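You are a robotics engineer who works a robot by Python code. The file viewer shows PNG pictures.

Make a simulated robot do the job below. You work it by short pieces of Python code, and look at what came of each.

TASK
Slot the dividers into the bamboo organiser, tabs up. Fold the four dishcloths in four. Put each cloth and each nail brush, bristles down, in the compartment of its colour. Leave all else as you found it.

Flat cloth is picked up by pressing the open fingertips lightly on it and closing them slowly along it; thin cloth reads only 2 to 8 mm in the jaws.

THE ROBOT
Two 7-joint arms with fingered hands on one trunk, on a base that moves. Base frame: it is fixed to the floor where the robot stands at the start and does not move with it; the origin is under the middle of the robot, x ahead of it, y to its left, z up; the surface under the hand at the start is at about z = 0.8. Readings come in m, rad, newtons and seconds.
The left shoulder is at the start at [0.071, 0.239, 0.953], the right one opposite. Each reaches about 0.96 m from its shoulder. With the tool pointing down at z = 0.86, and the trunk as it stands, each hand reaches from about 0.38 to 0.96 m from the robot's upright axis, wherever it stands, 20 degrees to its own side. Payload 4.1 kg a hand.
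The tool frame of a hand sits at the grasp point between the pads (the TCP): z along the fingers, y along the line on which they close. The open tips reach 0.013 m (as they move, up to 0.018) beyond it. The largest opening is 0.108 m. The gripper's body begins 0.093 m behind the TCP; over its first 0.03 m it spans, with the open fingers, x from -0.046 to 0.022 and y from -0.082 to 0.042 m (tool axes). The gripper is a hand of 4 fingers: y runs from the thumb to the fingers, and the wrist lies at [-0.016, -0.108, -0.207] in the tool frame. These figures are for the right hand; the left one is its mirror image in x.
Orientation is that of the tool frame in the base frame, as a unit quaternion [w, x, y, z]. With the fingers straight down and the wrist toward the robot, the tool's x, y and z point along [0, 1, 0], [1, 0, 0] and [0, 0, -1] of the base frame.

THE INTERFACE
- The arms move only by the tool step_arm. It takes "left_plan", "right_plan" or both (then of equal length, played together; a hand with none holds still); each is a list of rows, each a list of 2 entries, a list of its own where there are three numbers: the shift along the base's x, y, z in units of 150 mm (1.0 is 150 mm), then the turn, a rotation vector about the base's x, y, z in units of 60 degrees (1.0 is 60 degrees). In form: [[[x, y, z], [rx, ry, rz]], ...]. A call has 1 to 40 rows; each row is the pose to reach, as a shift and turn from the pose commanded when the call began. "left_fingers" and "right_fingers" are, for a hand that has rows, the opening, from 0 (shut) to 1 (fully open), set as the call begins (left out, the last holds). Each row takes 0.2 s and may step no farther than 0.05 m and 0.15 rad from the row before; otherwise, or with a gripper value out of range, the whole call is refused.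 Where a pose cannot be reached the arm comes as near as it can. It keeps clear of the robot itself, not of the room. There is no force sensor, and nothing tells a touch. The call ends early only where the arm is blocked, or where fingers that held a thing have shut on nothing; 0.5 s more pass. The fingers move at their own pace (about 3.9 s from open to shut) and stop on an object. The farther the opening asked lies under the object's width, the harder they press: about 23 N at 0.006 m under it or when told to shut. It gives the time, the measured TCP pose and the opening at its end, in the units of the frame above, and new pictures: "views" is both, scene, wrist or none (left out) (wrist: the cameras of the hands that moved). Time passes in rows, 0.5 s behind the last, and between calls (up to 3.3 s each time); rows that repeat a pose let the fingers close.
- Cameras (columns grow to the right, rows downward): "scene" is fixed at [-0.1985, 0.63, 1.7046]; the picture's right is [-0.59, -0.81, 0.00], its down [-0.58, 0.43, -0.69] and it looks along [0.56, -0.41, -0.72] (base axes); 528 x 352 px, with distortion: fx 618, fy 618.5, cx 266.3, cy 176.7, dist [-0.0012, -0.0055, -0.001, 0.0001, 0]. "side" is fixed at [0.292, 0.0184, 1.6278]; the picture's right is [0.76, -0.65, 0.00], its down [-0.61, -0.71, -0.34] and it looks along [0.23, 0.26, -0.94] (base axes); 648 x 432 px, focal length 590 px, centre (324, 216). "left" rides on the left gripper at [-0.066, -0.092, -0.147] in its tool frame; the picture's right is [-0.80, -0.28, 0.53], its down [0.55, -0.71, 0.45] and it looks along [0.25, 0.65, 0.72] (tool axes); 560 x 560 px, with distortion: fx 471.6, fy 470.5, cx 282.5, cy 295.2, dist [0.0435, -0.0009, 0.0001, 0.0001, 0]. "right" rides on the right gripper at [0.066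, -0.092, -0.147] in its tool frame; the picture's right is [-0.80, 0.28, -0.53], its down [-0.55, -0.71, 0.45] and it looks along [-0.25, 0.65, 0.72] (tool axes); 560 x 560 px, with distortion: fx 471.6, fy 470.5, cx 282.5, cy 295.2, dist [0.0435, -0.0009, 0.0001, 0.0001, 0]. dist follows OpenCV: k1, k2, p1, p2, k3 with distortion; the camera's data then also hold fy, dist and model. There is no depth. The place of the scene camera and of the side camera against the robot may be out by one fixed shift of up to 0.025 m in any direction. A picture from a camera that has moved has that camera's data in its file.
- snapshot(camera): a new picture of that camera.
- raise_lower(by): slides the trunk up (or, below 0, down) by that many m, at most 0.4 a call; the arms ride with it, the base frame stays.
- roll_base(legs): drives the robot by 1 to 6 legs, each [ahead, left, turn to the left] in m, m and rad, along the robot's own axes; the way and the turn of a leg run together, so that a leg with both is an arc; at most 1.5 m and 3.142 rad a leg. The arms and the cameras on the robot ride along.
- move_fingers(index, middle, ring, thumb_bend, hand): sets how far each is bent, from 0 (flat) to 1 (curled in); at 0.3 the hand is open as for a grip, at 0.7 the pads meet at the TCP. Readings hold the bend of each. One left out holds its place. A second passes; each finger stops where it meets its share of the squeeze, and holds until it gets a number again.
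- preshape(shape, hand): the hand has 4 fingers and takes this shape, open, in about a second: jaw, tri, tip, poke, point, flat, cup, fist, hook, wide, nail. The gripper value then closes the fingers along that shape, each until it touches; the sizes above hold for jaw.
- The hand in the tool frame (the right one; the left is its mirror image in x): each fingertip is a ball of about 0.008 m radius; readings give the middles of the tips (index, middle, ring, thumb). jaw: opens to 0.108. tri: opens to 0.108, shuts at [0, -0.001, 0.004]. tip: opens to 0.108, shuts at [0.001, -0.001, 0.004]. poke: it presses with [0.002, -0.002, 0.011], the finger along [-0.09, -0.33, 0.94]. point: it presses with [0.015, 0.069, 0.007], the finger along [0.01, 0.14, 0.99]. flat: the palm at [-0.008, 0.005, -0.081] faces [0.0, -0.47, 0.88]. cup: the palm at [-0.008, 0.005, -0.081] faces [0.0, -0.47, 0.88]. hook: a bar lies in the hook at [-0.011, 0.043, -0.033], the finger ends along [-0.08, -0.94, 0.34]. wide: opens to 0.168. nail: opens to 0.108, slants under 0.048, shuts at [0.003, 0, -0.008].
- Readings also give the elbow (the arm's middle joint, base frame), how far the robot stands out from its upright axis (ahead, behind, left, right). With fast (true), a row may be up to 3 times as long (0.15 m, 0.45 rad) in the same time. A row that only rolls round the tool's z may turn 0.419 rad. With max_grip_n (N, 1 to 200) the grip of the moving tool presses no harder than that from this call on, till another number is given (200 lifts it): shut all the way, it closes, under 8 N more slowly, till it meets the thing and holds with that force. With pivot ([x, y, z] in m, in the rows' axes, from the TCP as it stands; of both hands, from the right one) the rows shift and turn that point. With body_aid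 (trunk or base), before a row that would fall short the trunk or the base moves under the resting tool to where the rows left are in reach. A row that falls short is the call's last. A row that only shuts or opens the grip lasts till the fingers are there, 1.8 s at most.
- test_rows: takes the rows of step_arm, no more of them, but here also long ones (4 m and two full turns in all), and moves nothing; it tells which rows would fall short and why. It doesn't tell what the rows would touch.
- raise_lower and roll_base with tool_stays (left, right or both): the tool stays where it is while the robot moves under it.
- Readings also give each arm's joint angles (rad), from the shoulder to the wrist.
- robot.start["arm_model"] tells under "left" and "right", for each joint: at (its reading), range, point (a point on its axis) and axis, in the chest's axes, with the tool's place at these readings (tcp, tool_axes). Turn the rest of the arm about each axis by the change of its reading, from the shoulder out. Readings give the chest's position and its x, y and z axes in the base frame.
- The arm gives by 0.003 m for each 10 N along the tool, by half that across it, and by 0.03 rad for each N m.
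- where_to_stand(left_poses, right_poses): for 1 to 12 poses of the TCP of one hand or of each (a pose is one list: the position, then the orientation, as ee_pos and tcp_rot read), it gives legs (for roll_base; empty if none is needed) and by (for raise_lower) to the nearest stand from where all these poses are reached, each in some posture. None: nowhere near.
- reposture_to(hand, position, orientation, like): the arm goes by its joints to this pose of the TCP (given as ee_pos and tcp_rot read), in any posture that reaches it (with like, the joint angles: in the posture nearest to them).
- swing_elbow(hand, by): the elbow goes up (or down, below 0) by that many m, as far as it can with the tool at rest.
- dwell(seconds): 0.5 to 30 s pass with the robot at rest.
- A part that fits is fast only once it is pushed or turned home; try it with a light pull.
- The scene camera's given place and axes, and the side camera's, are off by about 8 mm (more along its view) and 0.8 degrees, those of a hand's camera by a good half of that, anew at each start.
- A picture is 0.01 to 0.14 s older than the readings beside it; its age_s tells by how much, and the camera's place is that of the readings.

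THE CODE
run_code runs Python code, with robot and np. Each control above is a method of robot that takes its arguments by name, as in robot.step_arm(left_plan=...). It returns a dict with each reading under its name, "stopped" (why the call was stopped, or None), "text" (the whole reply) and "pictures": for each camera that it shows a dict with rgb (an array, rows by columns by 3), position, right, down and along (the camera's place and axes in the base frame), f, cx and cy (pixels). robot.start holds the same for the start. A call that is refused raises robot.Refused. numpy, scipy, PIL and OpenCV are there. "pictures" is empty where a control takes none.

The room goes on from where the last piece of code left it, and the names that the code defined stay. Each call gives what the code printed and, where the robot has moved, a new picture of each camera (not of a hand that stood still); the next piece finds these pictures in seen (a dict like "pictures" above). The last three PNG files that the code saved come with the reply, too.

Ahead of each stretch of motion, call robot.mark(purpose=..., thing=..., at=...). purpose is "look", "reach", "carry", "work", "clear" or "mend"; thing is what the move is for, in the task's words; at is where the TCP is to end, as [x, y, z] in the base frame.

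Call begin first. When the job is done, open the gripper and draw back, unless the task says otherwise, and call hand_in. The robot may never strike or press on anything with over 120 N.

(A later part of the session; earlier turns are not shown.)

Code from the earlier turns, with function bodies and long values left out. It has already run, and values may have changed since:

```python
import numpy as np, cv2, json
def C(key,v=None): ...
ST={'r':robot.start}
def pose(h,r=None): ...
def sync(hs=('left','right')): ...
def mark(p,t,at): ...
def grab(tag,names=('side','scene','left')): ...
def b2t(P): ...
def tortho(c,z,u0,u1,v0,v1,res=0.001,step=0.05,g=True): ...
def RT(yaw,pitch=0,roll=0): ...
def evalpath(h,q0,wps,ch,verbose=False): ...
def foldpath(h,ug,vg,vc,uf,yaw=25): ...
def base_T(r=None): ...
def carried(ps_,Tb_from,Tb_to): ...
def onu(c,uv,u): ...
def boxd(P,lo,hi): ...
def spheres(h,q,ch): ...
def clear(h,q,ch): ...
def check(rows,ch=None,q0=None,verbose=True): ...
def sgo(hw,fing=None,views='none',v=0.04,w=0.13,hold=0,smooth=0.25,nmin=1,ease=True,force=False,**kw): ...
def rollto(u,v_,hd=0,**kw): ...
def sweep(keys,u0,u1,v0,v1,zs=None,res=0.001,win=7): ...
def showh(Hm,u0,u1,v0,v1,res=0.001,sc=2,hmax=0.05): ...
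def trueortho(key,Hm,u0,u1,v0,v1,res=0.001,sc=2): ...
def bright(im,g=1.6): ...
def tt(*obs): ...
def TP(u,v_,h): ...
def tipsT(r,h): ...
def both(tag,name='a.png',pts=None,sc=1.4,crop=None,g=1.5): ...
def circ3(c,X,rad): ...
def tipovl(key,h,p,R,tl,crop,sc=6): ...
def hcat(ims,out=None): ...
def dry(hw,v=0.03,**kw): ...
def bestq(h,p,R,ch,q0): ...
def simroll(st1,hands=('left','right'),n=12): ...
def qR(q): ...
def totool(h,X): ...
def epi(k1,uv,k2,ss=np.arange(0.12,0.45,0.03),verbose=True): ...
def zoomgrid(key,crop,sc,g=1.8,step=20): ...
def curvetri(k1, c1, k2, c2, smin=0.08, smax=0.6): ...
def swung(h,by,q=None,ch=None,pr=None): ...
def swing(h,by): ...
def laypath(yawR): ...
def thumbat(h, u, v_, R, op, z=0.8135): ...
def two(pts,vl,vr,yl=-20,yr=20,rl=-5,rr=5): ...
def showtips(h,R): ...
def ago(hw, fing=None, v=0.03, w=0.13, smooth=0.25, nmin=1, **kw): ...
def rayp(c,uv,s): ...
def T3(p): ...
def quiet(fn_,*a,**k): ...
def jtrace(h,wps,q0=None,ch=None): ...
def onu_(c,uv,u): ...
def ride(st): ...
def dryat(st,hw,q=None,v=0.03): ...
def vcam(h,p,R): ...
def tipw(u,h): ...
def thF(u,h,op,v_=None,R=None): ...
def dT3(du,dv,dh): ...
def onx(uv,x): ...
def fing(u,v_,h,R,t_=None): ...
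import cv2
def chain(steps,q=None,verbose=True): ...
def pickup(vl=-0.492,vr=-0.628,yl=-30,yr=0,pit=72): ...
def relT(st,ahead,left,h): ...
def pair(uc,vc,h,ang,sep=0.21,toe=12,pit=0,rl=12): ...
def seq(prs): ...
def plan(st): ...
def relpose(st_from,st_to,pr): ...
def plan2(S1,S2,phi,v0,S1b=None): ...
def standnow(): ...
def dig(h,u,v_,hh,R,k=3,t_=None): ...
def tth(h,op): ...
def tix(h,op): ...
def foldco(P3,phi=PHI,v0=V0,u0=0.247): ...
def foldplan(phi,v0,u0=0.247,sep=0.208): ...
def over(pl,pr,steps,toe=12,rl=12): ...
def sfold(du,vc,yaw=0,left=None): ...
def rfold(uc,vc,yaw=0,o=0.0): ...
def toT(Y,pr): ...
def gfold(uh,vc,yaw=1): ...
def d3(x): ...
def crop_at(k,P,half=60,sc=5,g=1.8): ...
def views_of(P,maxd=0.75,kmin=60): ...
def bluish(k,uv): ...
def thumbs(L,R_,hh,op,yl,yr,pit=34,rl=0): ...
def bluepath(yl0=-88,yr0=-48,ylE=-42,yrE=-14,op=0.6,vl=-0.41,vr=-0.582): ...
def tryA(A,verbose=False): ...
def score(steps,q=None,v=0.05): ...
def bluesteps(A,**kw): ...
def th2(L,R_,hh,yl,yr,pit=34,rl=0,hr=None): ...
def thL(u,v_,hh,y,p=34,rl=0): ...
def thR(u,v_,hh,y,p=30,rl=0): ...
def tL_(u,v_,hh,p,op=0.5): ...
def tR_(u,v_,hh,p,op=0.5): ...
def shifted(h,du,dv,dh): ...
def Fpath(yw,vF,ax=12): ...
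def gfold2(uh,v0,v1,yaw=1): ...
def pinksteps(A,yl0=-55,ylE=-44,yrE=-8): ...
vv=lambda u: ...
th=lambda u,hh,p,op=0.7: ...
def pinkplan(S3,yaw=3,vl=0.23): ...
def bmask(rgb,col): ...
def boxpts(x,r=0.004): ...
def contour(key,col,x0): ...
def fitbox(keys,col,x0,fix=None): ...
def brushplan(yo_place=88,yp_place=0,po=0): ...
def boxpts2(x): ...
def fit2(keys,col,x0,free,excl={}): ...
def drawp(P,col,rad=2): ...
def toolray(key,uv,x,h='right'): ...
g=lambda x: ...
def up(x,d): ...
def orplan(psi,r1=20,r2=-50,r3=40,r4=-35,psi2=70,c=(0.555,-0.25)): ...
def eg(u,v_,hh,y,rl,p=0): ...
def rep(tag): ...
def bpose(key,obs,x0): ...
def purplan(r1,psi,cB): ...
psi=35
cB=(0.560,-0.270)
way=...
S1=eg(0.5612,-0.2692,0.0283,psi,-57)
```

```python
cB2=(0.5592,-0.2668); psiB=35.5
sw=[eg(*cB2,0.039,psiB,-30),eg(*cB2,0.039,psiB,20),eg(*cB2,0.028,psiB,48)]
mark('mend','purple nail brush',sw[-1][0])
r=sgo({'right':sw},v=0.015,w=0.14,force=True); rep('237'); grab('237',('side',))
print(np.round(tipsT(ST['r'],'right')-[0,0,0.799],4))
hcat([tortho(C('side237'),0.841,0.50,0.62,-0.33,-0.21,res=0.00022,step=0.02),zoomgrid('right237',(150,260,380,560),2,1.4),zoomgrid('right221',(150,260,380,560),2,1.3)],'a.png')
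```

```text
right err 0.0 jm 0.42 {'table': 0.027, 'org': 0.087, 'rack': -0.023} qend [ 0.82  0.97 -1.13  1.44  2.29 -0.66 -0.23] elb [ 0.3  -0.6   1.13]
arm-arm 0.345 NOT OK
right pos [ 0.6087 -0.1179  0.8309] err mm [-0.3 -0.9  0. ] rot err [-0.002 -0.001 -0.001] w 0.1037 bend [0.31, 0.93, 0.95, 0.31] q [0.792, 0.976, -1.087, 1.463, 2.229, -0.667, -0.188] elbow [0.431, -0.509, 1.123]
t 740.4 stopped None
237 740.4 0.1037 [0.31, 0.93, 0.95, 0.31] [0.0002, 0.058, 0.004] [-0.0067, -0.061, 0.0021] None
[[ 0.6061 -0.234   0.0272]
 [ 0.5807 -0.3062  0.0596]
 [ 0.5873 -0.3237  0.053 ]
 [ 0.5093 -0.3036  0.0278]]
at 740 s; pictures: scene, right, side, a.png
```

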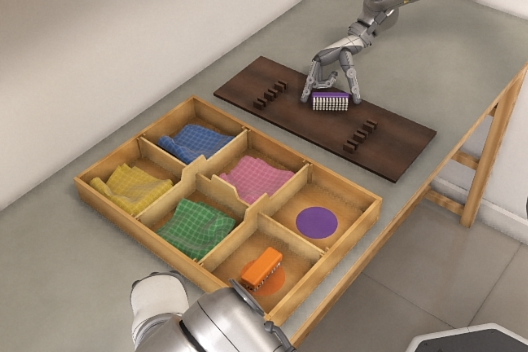

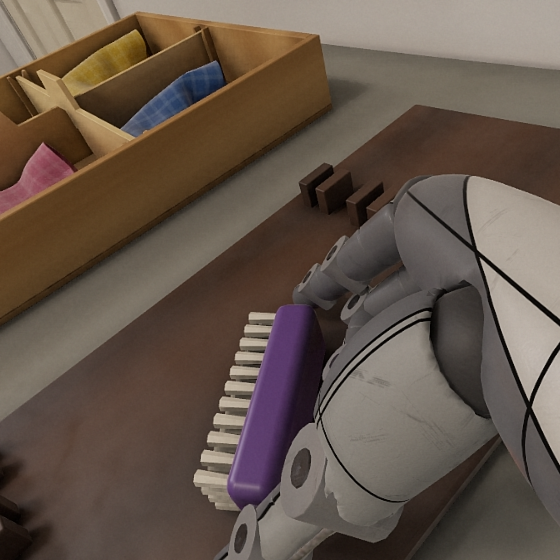

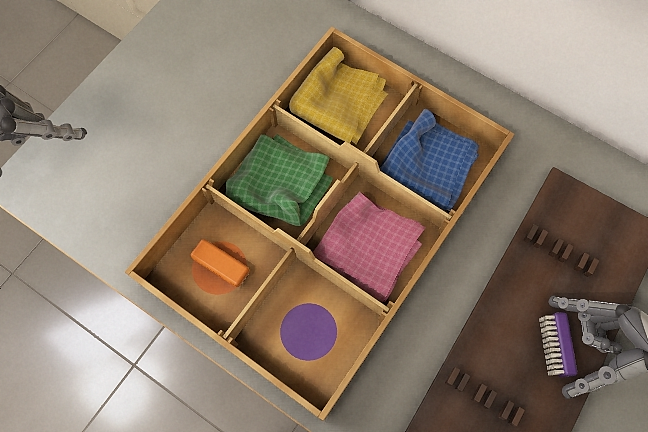

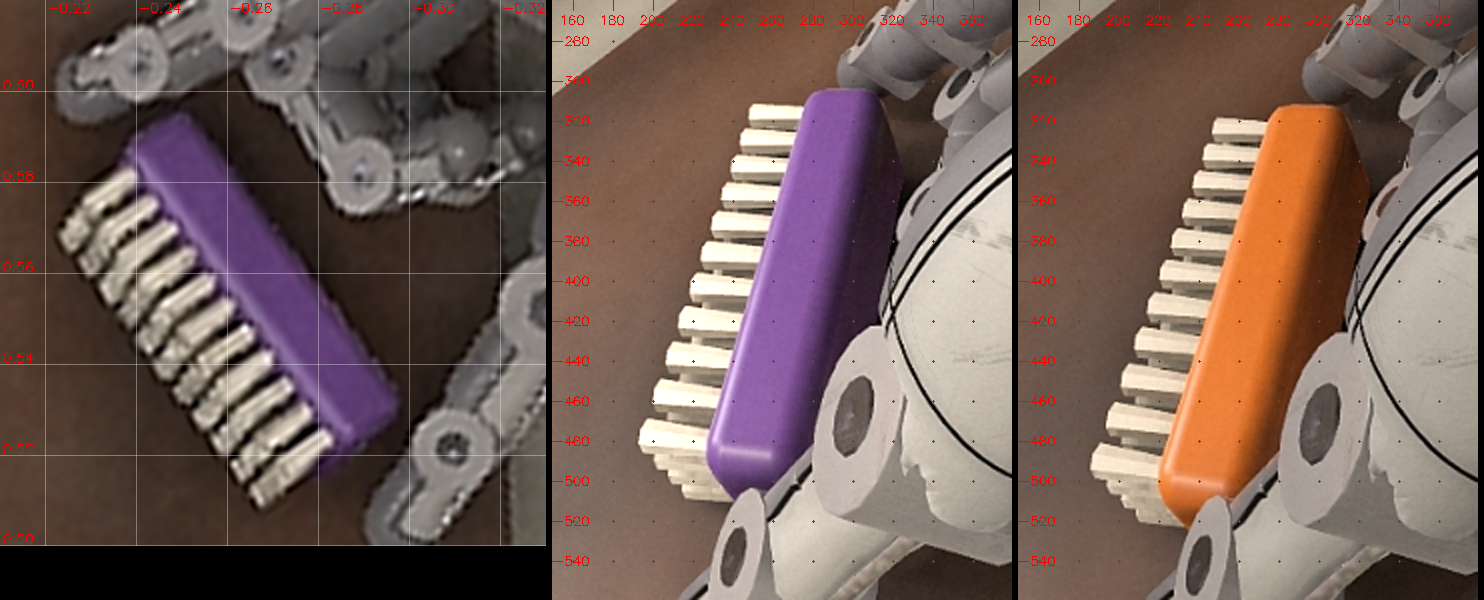

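```python
P2=eg(0.5600,-0.2665,0.028,36,48)
way=[eg(0.558,-0.265,0.040,37,30),eg(0.552,-0.25,0.041,45,-10),eg(0.545,-0.225,0.045,55,-40)]
car=[eg(0.525,-0.19,0.07,62,-40),eg(0.47,-0.13,0.098,72,-40),eg(0.395,0.005,0.10,87,-40),eg(0.386,0.027,0.08,89,-40),eg(0.386,0.027,0.036,89,-40)+(0.014,)]
ok,q=dry({'right':[P2]+way+car})
mark('mend','purple nail brush',P2[0])
r=sgo({'right':[P2]},fing={'right':0.84},nmin=2,hold=1,ease=False,force=True); rep('238')
r=sgo({'right':[P2]},fing={'right':0.0},nmin=2,ease=False,max_grip_n=6,force=True); rep('239'); grab('239',('side',))
hcat([zoomgrid('right239',(150,260,380,560),2,1.4),zoomgrid('right223',(150,260,380,560),2,1.3),zoomgrid('side239',(535,280,645,410),4,1.3,step=10)],'a.png')
```

```text
right err 0.0 jm 0.29 {'table': 0.044, 'org': -0.006, 'rack': -0.006} qend [ 0.97  0.4  -1.8   2.   -0.2  -1.14  0.68] elb [ 0.36 -0.4   1.05]
arm-arm 0.28 NOT OK
right err 0.0 jm 0.64 {'table': 0.041, 'rack': -0.009} qend [ 0.79  0.96 -1.07  1.44  2.22 -0.69 -0.19] elb [ 0.29 -0.6   1.12]
arm-arm 0.347 NOT OK
right pos [ 0.6101 -0.1167  0.8309] err mm [ 0.4 -0.1  0. ] rot err [-0.005 -0.001 -0.001] w 0.1002 bend [0.38, 0.96, 0.98, 0.3] q [0.796, 0.969, -1.084, 1.45, 2.229, -0.682, -0.194] elbow [0.433, -0.506, 1.122]
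t 741.5 stopped None
238 741.5 0.1002 [0.38, 0.96, 0.98, 0.3] [0.0, 0.0493, 0.0053] [-0.0064, -0.0542, 0.0041] None
right err 0.0 jm 0.64 {'table': 0.041, 'rack': -0.009} qend [ 0.79  0.96 -1.07  1.44  2.22 -0.69 -0.2 ] elb [ 0.29 -0.6   1.12]
arm-arm 0.347 NOT OK
right pos [ 0.6099 -0.1169  0.8306] err mm [ 0.2 -0.3 -0.3] rot err [-0.005 -0.001 -0.001] w 0.0979 bend [0.38, 1.0, 1.0, 0.32] q [0.796, 0.969, -1.086, 1.45, 2.229, -0.682, -0.194] elbow [0.432, -0.506, 1.122]
t 742.4 stopped None
239 742.4 0.0979 [0.38, 1.0, 1.0, 0.32] [0.0001, 0.0491, 0.0053] [-0.0065, -0.0509, 0.0038] None
at 742 s; pictures: scene, right, side, a.png
```

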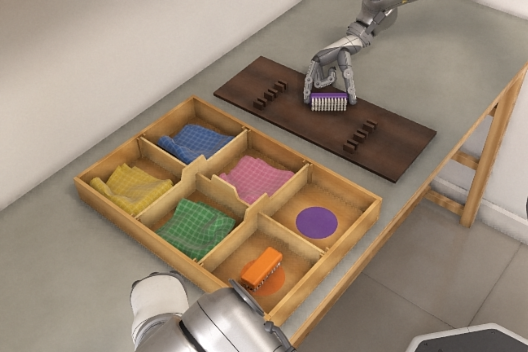

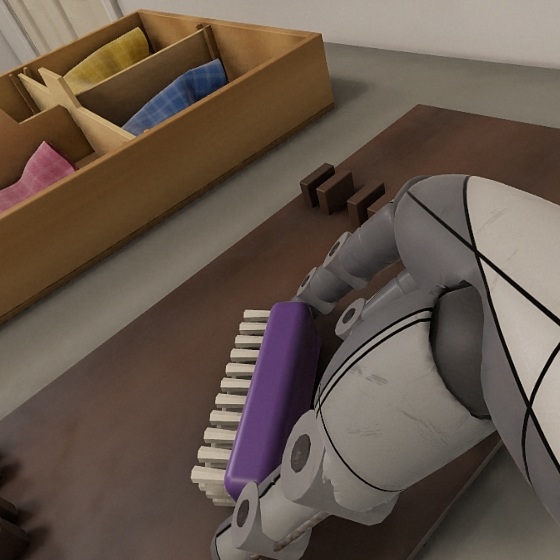

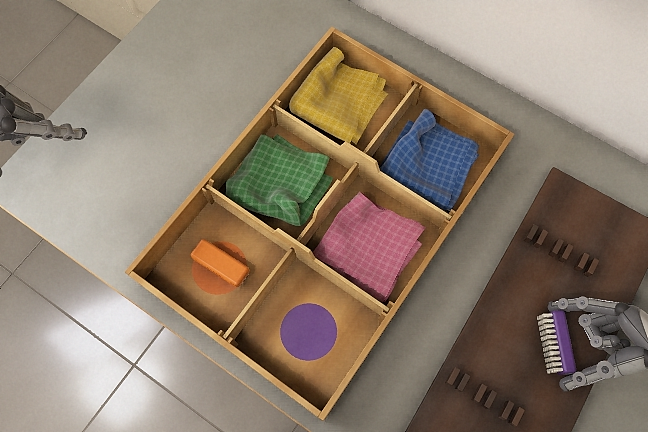

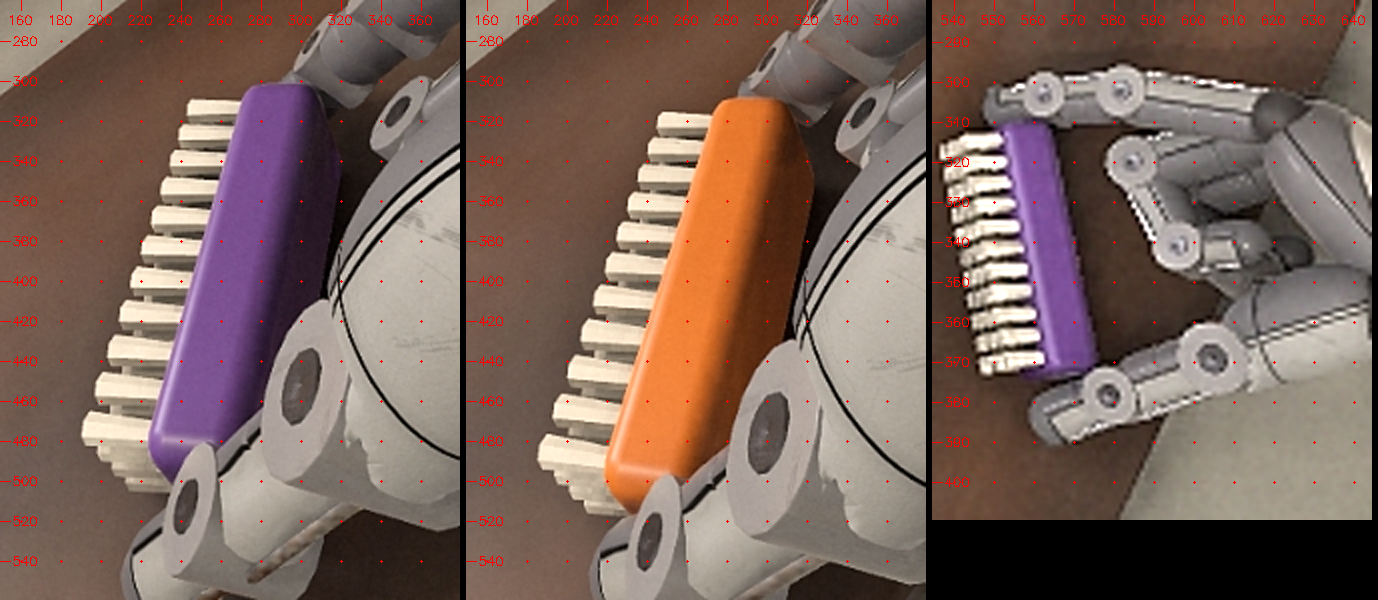

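```python
way=[eg(0.5595,-0.266,0.035,36,46)+(0.008,),eg(0.558,-0.263,0.040,38,28),eg(0.552,-0.25,0.041,45,-10),eg(0.545,-0.225,0.040,55,-40)]
mark('carry','purple nail brush',way[-1][0])
r=sgo({'right':way},v=0.015,w=0.13,force=True,smooth=0.15); rep('240'); grab('240',('side','scene'))
hcat([zoomgrid('right239',(150,260,380,560),2,1.4),zoomgrid('right240',(150,260,380,560),2,1.8),zoomgrid('scene240',(285,70,375,140),7,1.2,step=10)],'a.png')
```

```text
right err 0.0 jm 0.51 {'table': 0.044, 'org': 0.094, 'rack': -0.006} qend [ 0.89  0.85 -1.63  1.99 -0.16 -1.14  0.89] elb [ 0.32 -0.56  1.11]
arm-arm 0.345 NOT OK
right pos [ 0.5808 -0.0787  0.8397] err mm [ 0.2 -0.2  0. ] rot err [ 0.001  0.005 -0.001] w 0.085 bend [0.41, 1.0, 1.0, 0.36] q [0.859, 0.853, -1.59, 1.998, -0.162, -1.14, 0.855] elbow [0.442, -0.465, 1.099]
t 745.9 stopped None
240 745.9 0.085 [0.41, 1.0, 1.0, 0.36] [0.0011, 0.0448, 0.0057] [-0.0054, -0.0494, 0.0034] None
at 746 s; pictures: scene, right, side, a.png
```

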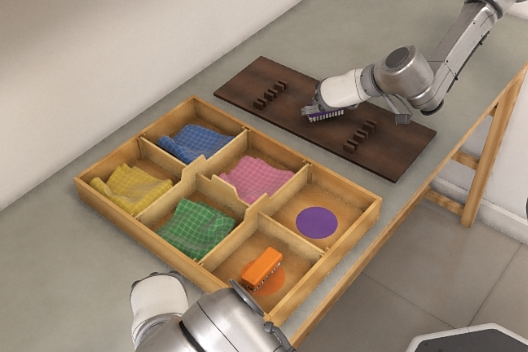

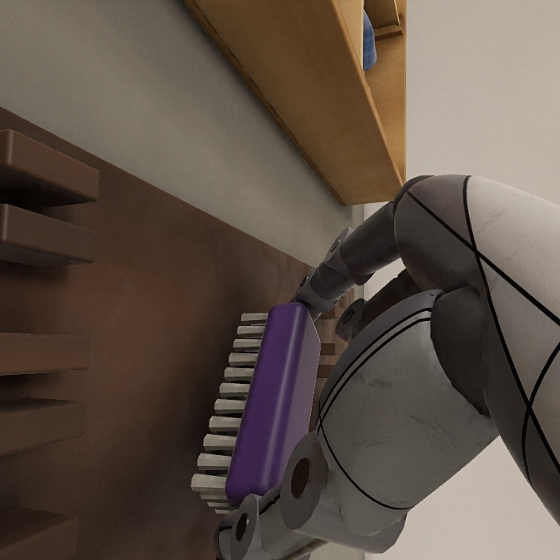

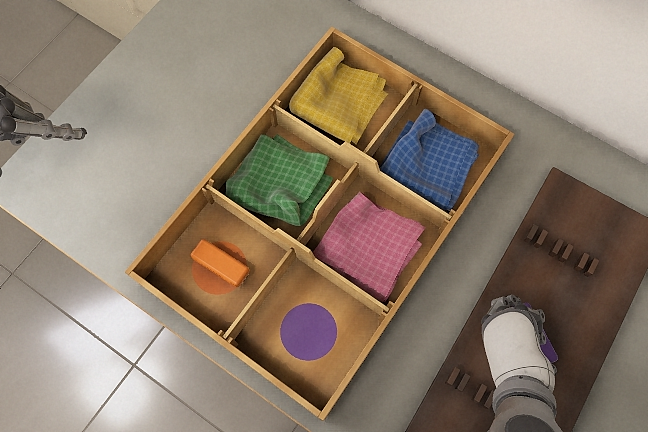

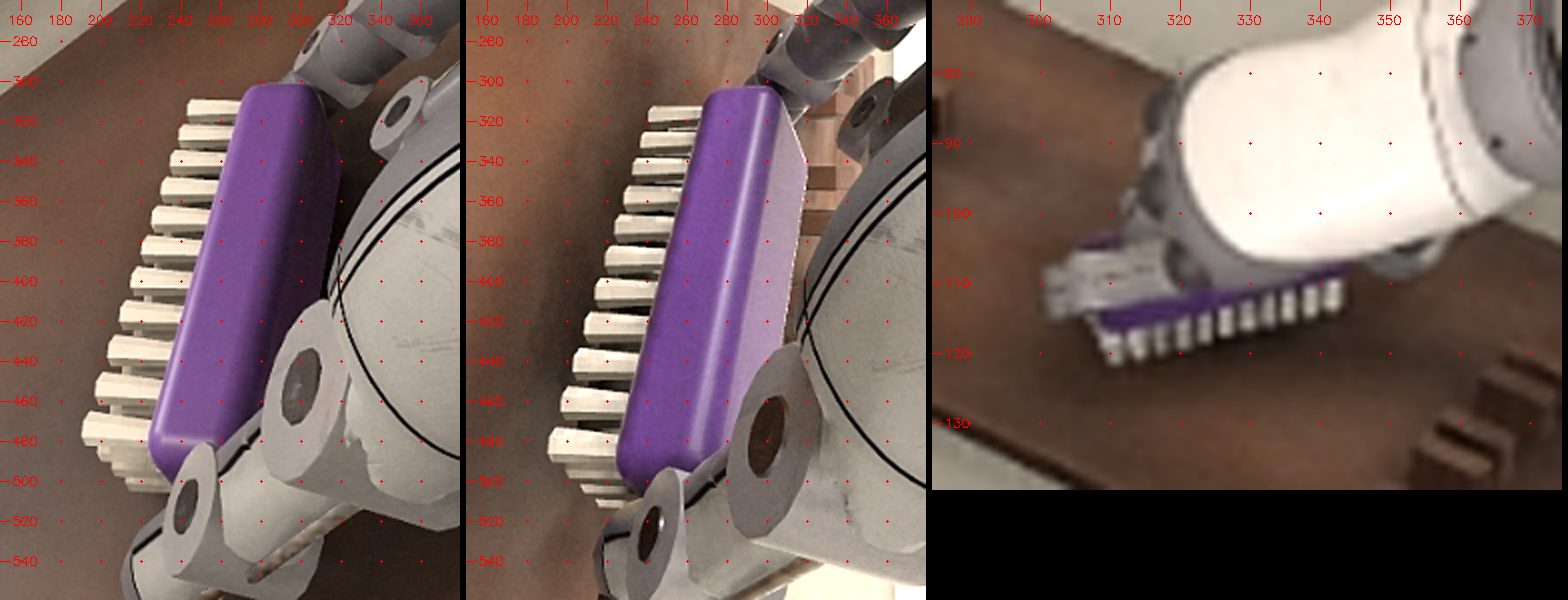

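```python
car=[eg(0.525,-0.19,0.07,62,-40),eg(0.47,-0.13,0.098,72,-40),eg(0.392,0.015,0.102,88,-40),eg(0.386,0.028,0.085,89,-40),eg(0.386,0.028,0.034,89,-40)+(0.014,)]
mark('carry','purple nail brush',eg(0.386,0.028,0.0285,89,-41)[0])
r=sgo({'right':car},v=0.02,force=True,smooth=0.15); rep('241'); grab('241',('side','scene'))
hcat([zoomgrid('right241',(150,260,380,560),2,1.6),zoomgrid('right227',(150,260,380,560),2,1.6),zoomgrid('side241',(220,260,390,410),4,1.1,step=20)],'a.png')
```

```text
right err 0.0 jm 0.29 {'table': 0.072, 'org': -0.008, 'rack': 0.031} qend [ 0.93  0.4  -1.77  2.   -0.2  -1.13  0.63] elb [ 0.35 -0.4   1.04]
arm-arm 0.274 NOT OK
right pos [0.3624 0.1237 0.8338] err mm [-0.2 -0.2  0.1] rot err [-0.002  0.001  0.004] w 0.0803 bend [0.42, 1.0, 1.0, 0.38] q [0.946, 0.405, -1.78, 2.007, -0.209, -1.134, 0.648] elbow [0.44, -0.301, 1.046]
t 750.8 stopped None
241 750.8 0.0803 [0.42, 1.0, 1.0, 0.38] [0.001, 0.0454, 0.0043] [-0.0054, -0.0494, 0.0034] None
at 751 s; pictures: scene, right, side, a.png
```

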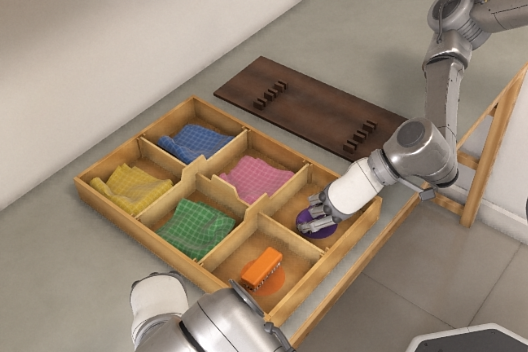

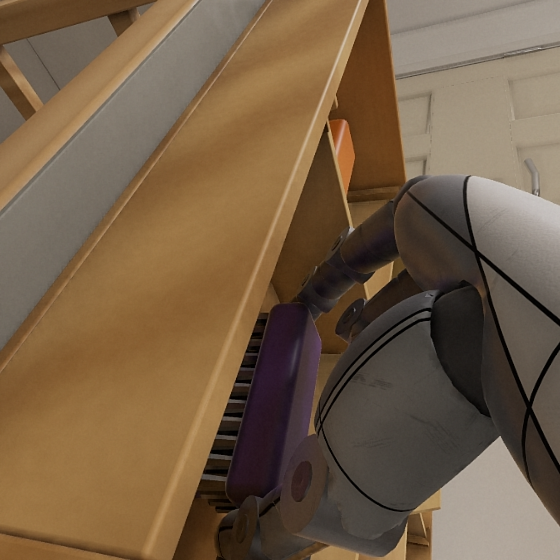

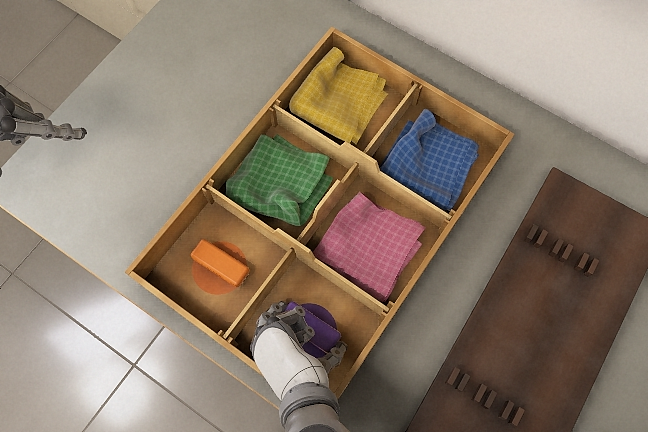

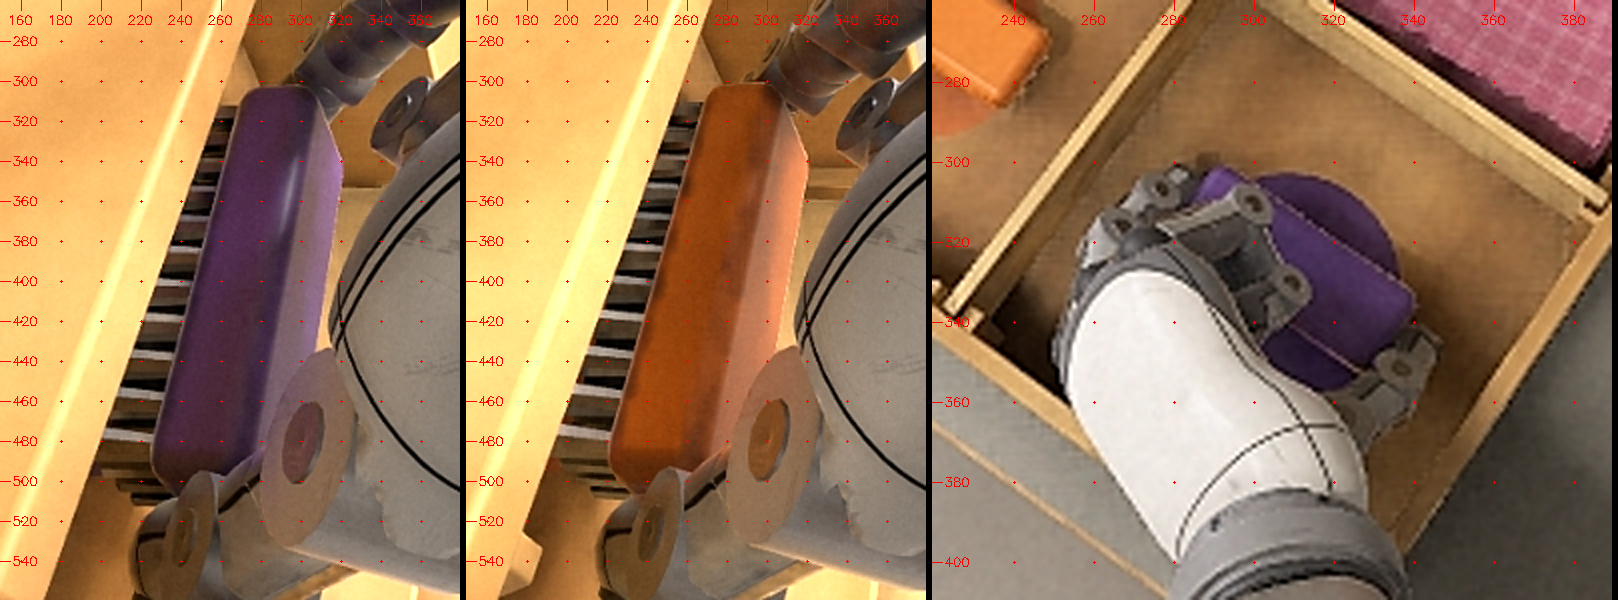

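```python
F=eg(0.386,0.028,0.0278,89,-41)
r=sgo({'right':[F]},v=0.005,ease=False,force=True)
mark('clear','purple nail brush',eg(0.36,0.028,0.12,89,-30)[0])
r=sgo({'right':[F]},fing={'right':1.0},nmin=1,force=True); rep('242'); grab('242',('side',))
hcat([zoomgrid('right242',(150,260,380,560),2,1.6),zoomgrid('side242',(220,260,390,410),4,1.1,step=20)],'a.png')
```

```text
right err 0.0 jm 0.53 {'table': 0.065, 'org': -0.015, 'rack': 0.087} qend [ 0.93  0.4  -1.79  1.98 -0.24 -1.13  0.65] elb [ 0.35 -0.4   1.04]
arm-arm 0.304 NOT OK
right pos [0.3631 0.1238 0.8272] err mm [ 0.5 -0.1 -0.2] rot err [-0.     0.004  0.003] w 0.0823 bend [0.42, 1.0, 1.0, 0.37] q [0.93, 0.401, -1.787, 1.984, -0.241, -1.127, 0.649] elbow [0.436, -0.302, 1.041]
t 751.7 stopped None
right err 0.0 jm 0.54 {'table': 0.065, 'org': -0.015, 'rack': 0.087} qend [ 0.93  0.4  -1.78  1.98 -0.24 -1.13  0.65] elb [ 0.35 -0.4   1.04]
arm-arm 0.306 NOT OK
right pos [0.3631 0.1238 0.8275] err mm [ 0.5 -0.1  0.1] rot err [0.002 0.002 0.004] w 0.1057 bend [0.3, 0.93, 0.95, 0.31] q [0.93, 0.401, -1.787, 1.986, -0.241, -1.127, 0.649] elbow [0.436, -0.302, 1.041]
t 753.3 stopped None
242 753.3 0.1057 [0.3, 0.93, 0.95, 0.31] [0.0001, 0.061, 0.0023] [-0.0067, -0.0609, 0.0025] None
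at 753 s; pictures: scene, right, side, a.png
```

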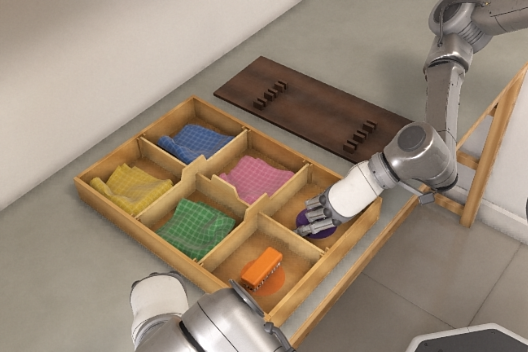

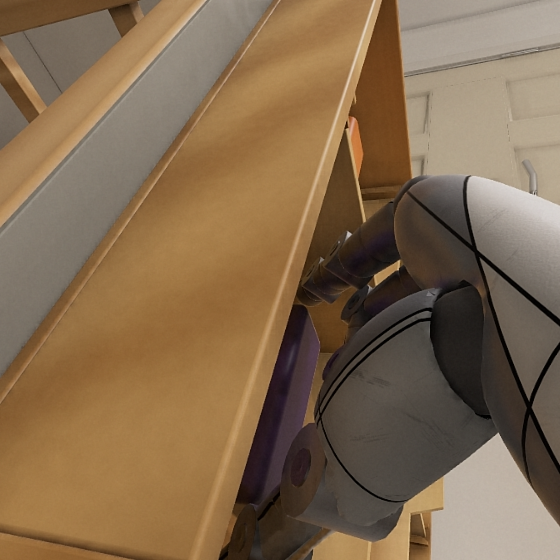

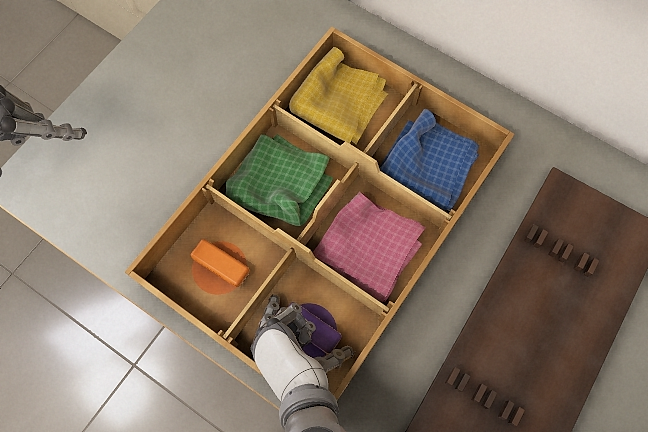

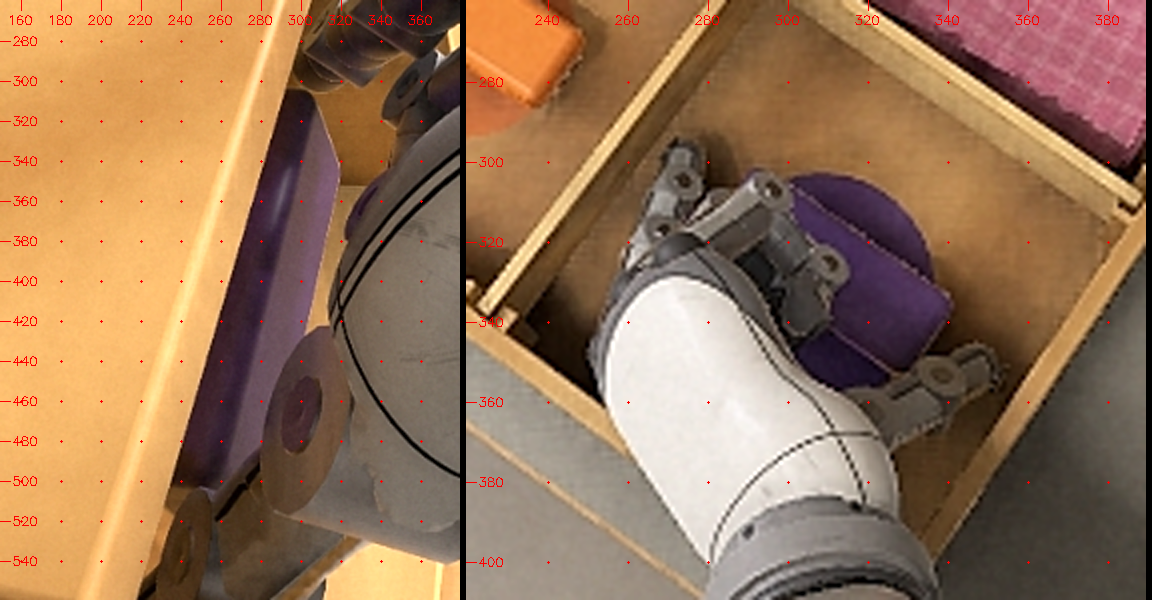

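```python
out=[eg(0.378,0.028,0.06,89,-39)+(0.014,),eg(0.365,0.024,0.115,89,-30)+(0.025,),(TP(0.36,-0.20,0.20),RT(45,10,-8))]
ok,q=dry({'right':out})
mark('clear','purple nail brush',out[-1][0])
r=sgo({'right':out},v=0.035,force=True,smooth=0.2)
grab('243',('right','left','side','scene'))
hcat([tortho(C('side243'),0.815,0.27,0.82,-0.09,0.30,res=0.0005,g=False),zoomgrid('scene243',(70,85,390,340),3,1.1,step=400)],'a.png')
```

```text
right err 0.1111 jm 0.0 {'table': 0.069, 'org': -0.011, 'rack': 0.09} qend [ 0.78  1.13 -1.32  2.51  0.18 -1.31  1.1 ] elb [ 0.26 -0.64  1.15]
arm-arm 0.267 NOT OK
right err 0.1111 jm 0.0 {'table': 0.069, 'org': -0.011, 'rack': 0.09} qend [ 0.77  1.13 -1.32  2.51  0.18 -1.31  1.1 ] elb [ 0.26 -0.64  1.15]
arm-arm 0.266 NOT OK
NOTE ['right hand out of reach, approached as far as the arm can: row 11 (row 11: joint 3, 4 at its end (1 is at the shoulder); short by 0.01 m and 0.035 rad)']
right pos [ 0.3816 -0.0294  0.9707] err mm [-17.3  73.1 -28.3] rot err [-0.064 -0.123  0.226] w 0.1057 bend [0.3, 0.93, 0.95, 0.31] q [1.918, 0.628, -2.56, 2.517, -0.279, -1.129, 2.121] elbow [0.484, -0.275, 1.41]
t 756.8 stopped None
at 757 s; pictures: scene, right, side, a.png
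```

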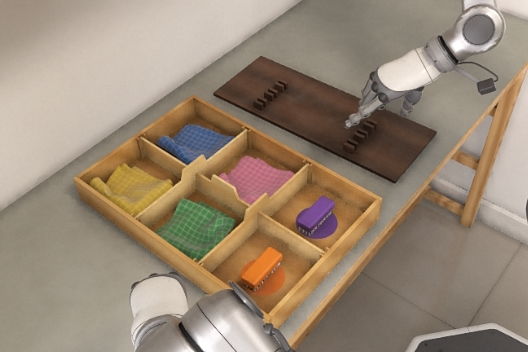

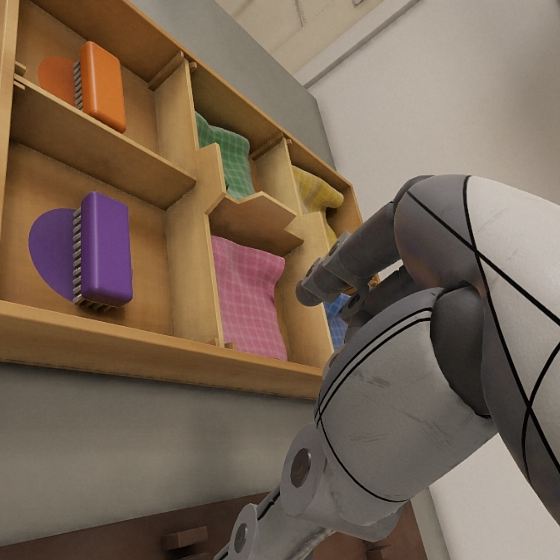

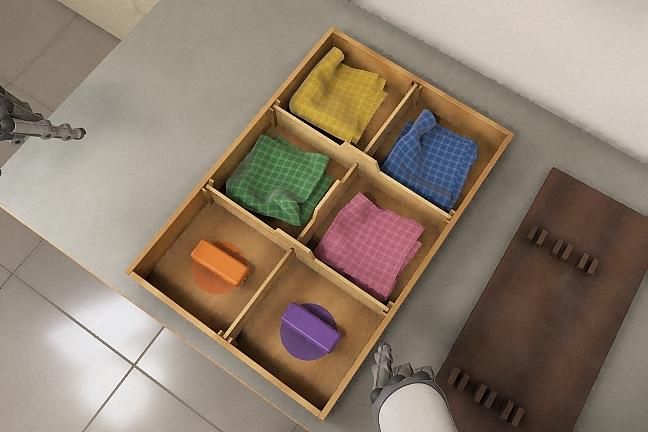

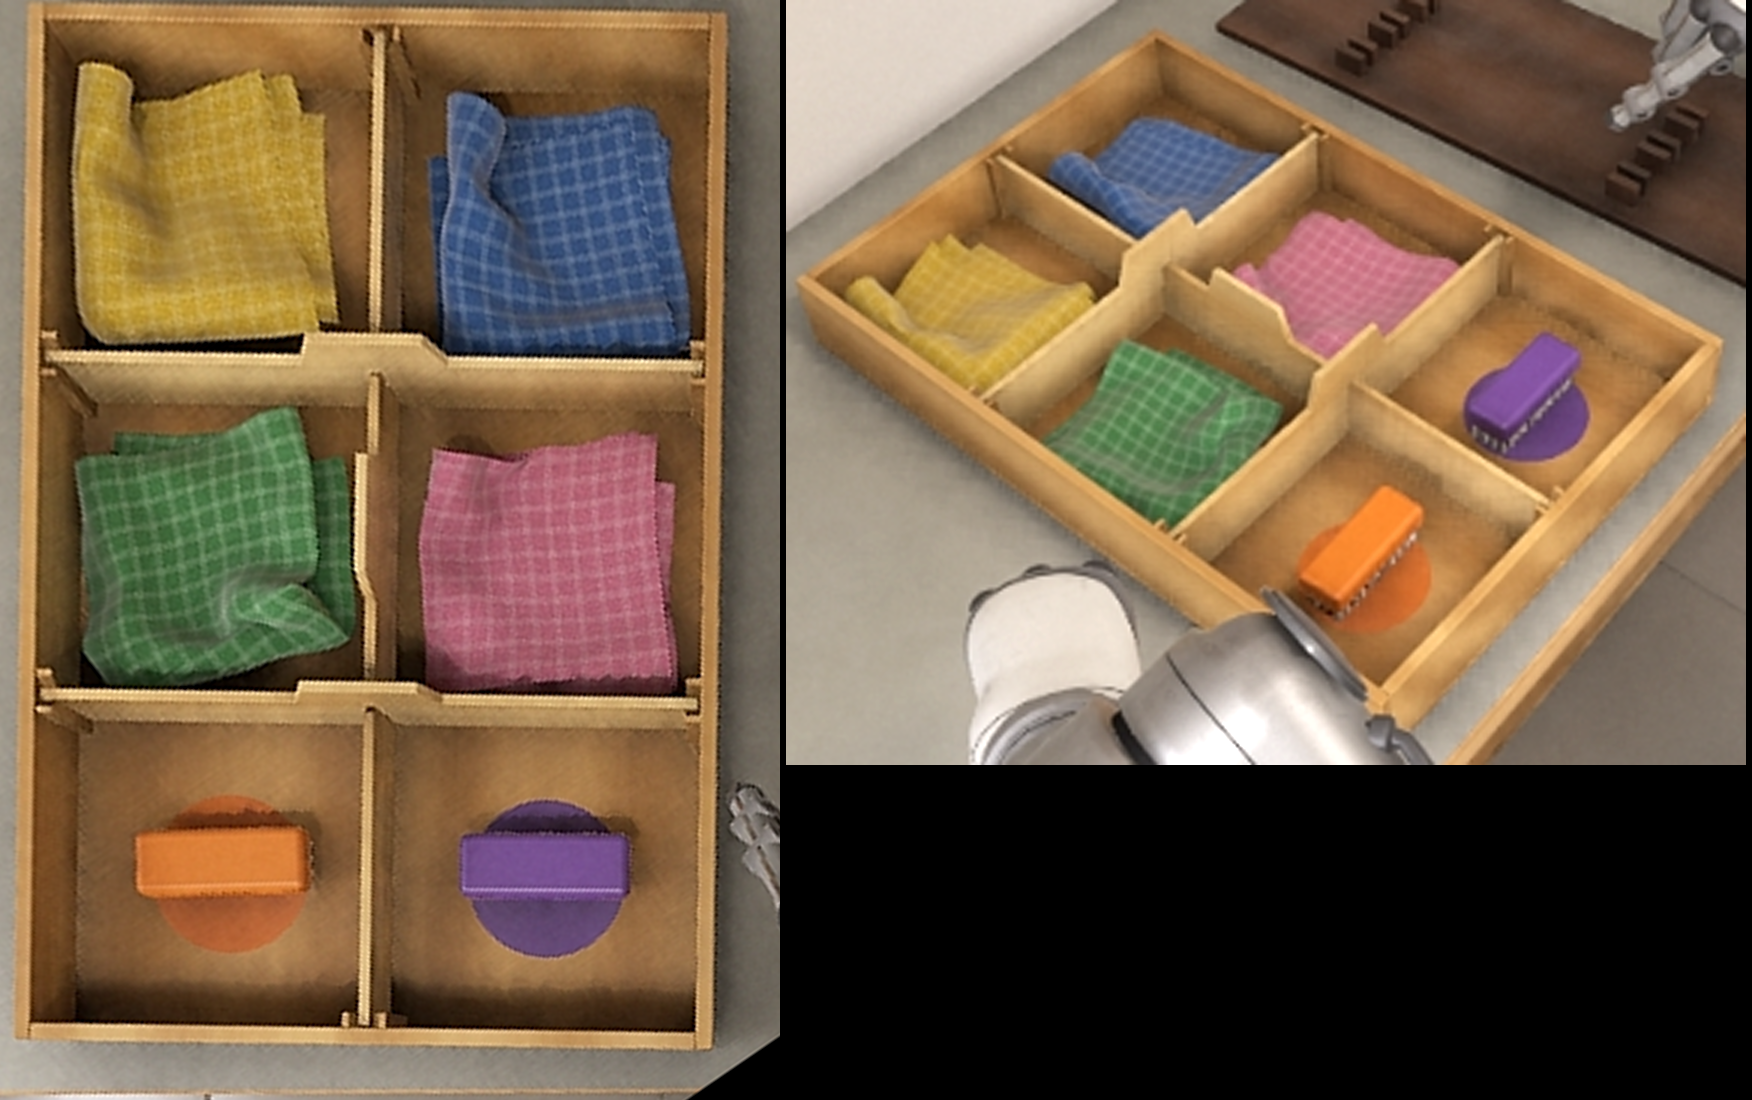

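```python
sync()
s0=np.array(standnow()); s1=s0+[-0.21,-0.015,0,0]
for t in (0,0.5,1):
    ch,q0=ride(tuple(s0+(s1-s0)*t))
    print(t,{hh:{k:round(float(x),3) for k,x in clear(hh,np.array(ST['r'][hh+'_joint angles']),ch).items() if x<0.15} for hh in ('left','right')})
p=pose('right')[0]
mark('clear','purple nail brush',p+TP(-0.21,-0.015,0)-TP(0,0,0))
r=rollto(*s1[:3])
grab('244',('right','left','side','scene'))
first=robot.start['pictures']
g=lambda x: cv2.cvtColor(np.ascontiguousarray(x),cv2.COLOR_RGB2GRAY)
hcat([np.dstack([g(first[n]['rgb']),g(C(n+'244')['rgb']),g(C(n+'244')['rgb'])]) for n in ('scene','side')],'a.png')
print(ST['r']['left_width'],ST['r']['right_width'])
```

```text
0 {'left': {}, 'right': {'shelf': 0.042}}
0.5 {'left': {}, 'right': {'shelf': 0.147}}
1 {'left': {}, 'right': {}}
base [-0.2665 -0.133   0.    ] 4.0362583950648965 None [0.52, 0.29, 0.67, 0.36] L [0.1465 0.3959 0.9788] R [ 0.1569 -0.1397  0.9703]
0.1057 0.1057
at 759 s; pictures: scene, right, left, side, a.png
```

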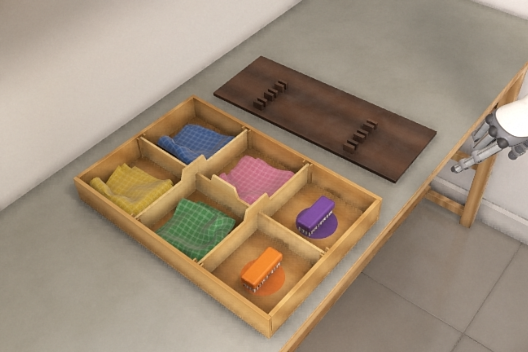

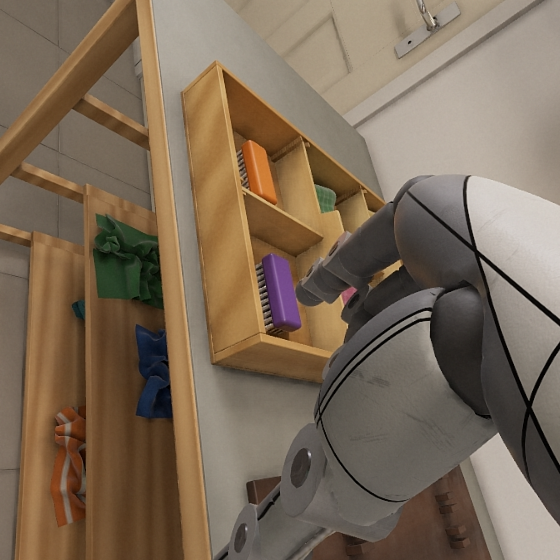

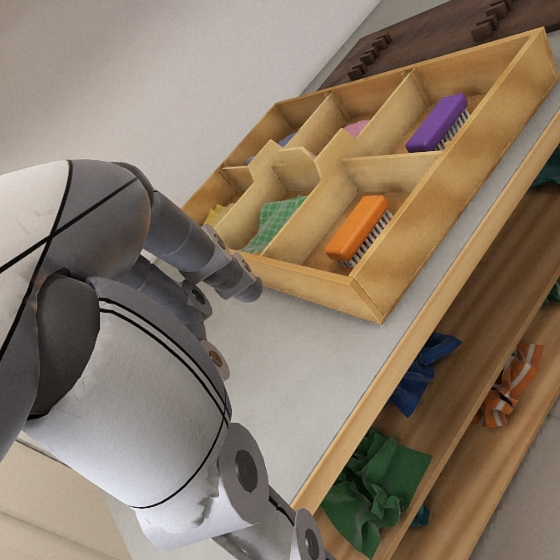

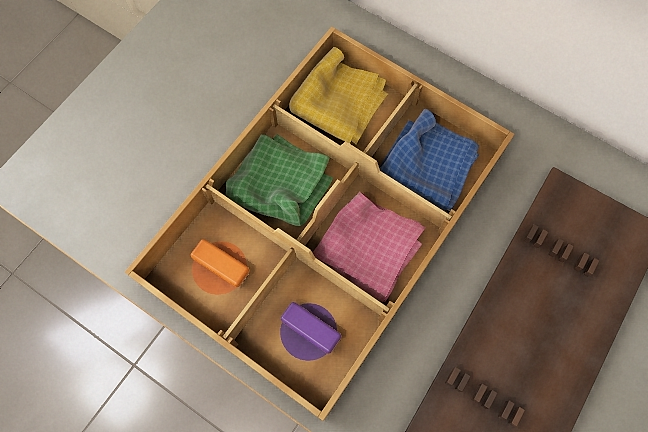

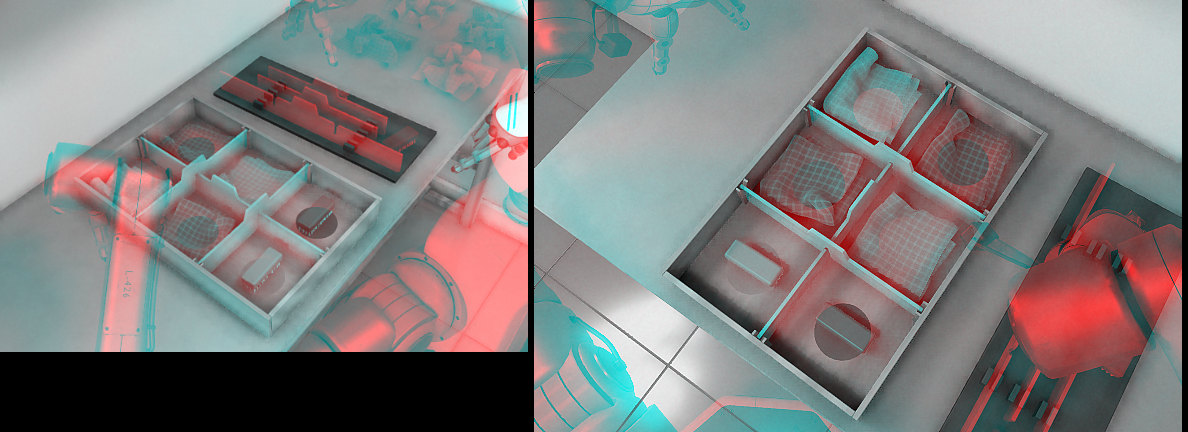

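```python
hcat([cv2.resize(np.ascontiguousarray(robot.start['pictures']['side']['rgb'][10:430,110:530]),None,fx=1.8,fy=1.8,interpolation=cv2.INTER_CUBIC),cv2.resize(np.ascontiguousarray(C('side244')['rgb'][10:430,110:530]),None,fx=1.8,fy=1.8,interpolation=cv2.INTER_CUBIC)],'a.png')
```

```text
at 759 s; pictures: a.png
```

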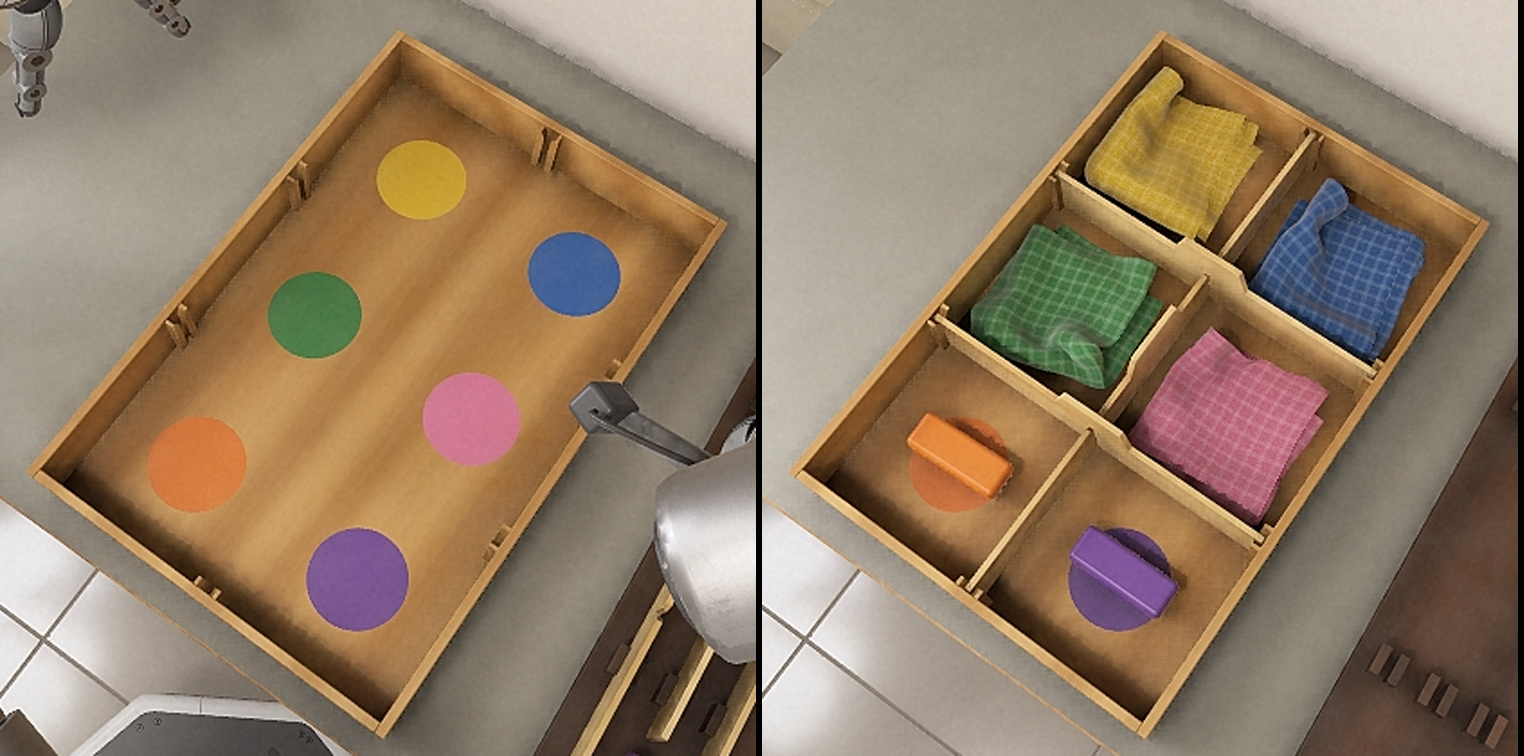

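Request:
hand_in()

```text
Handed in.
```

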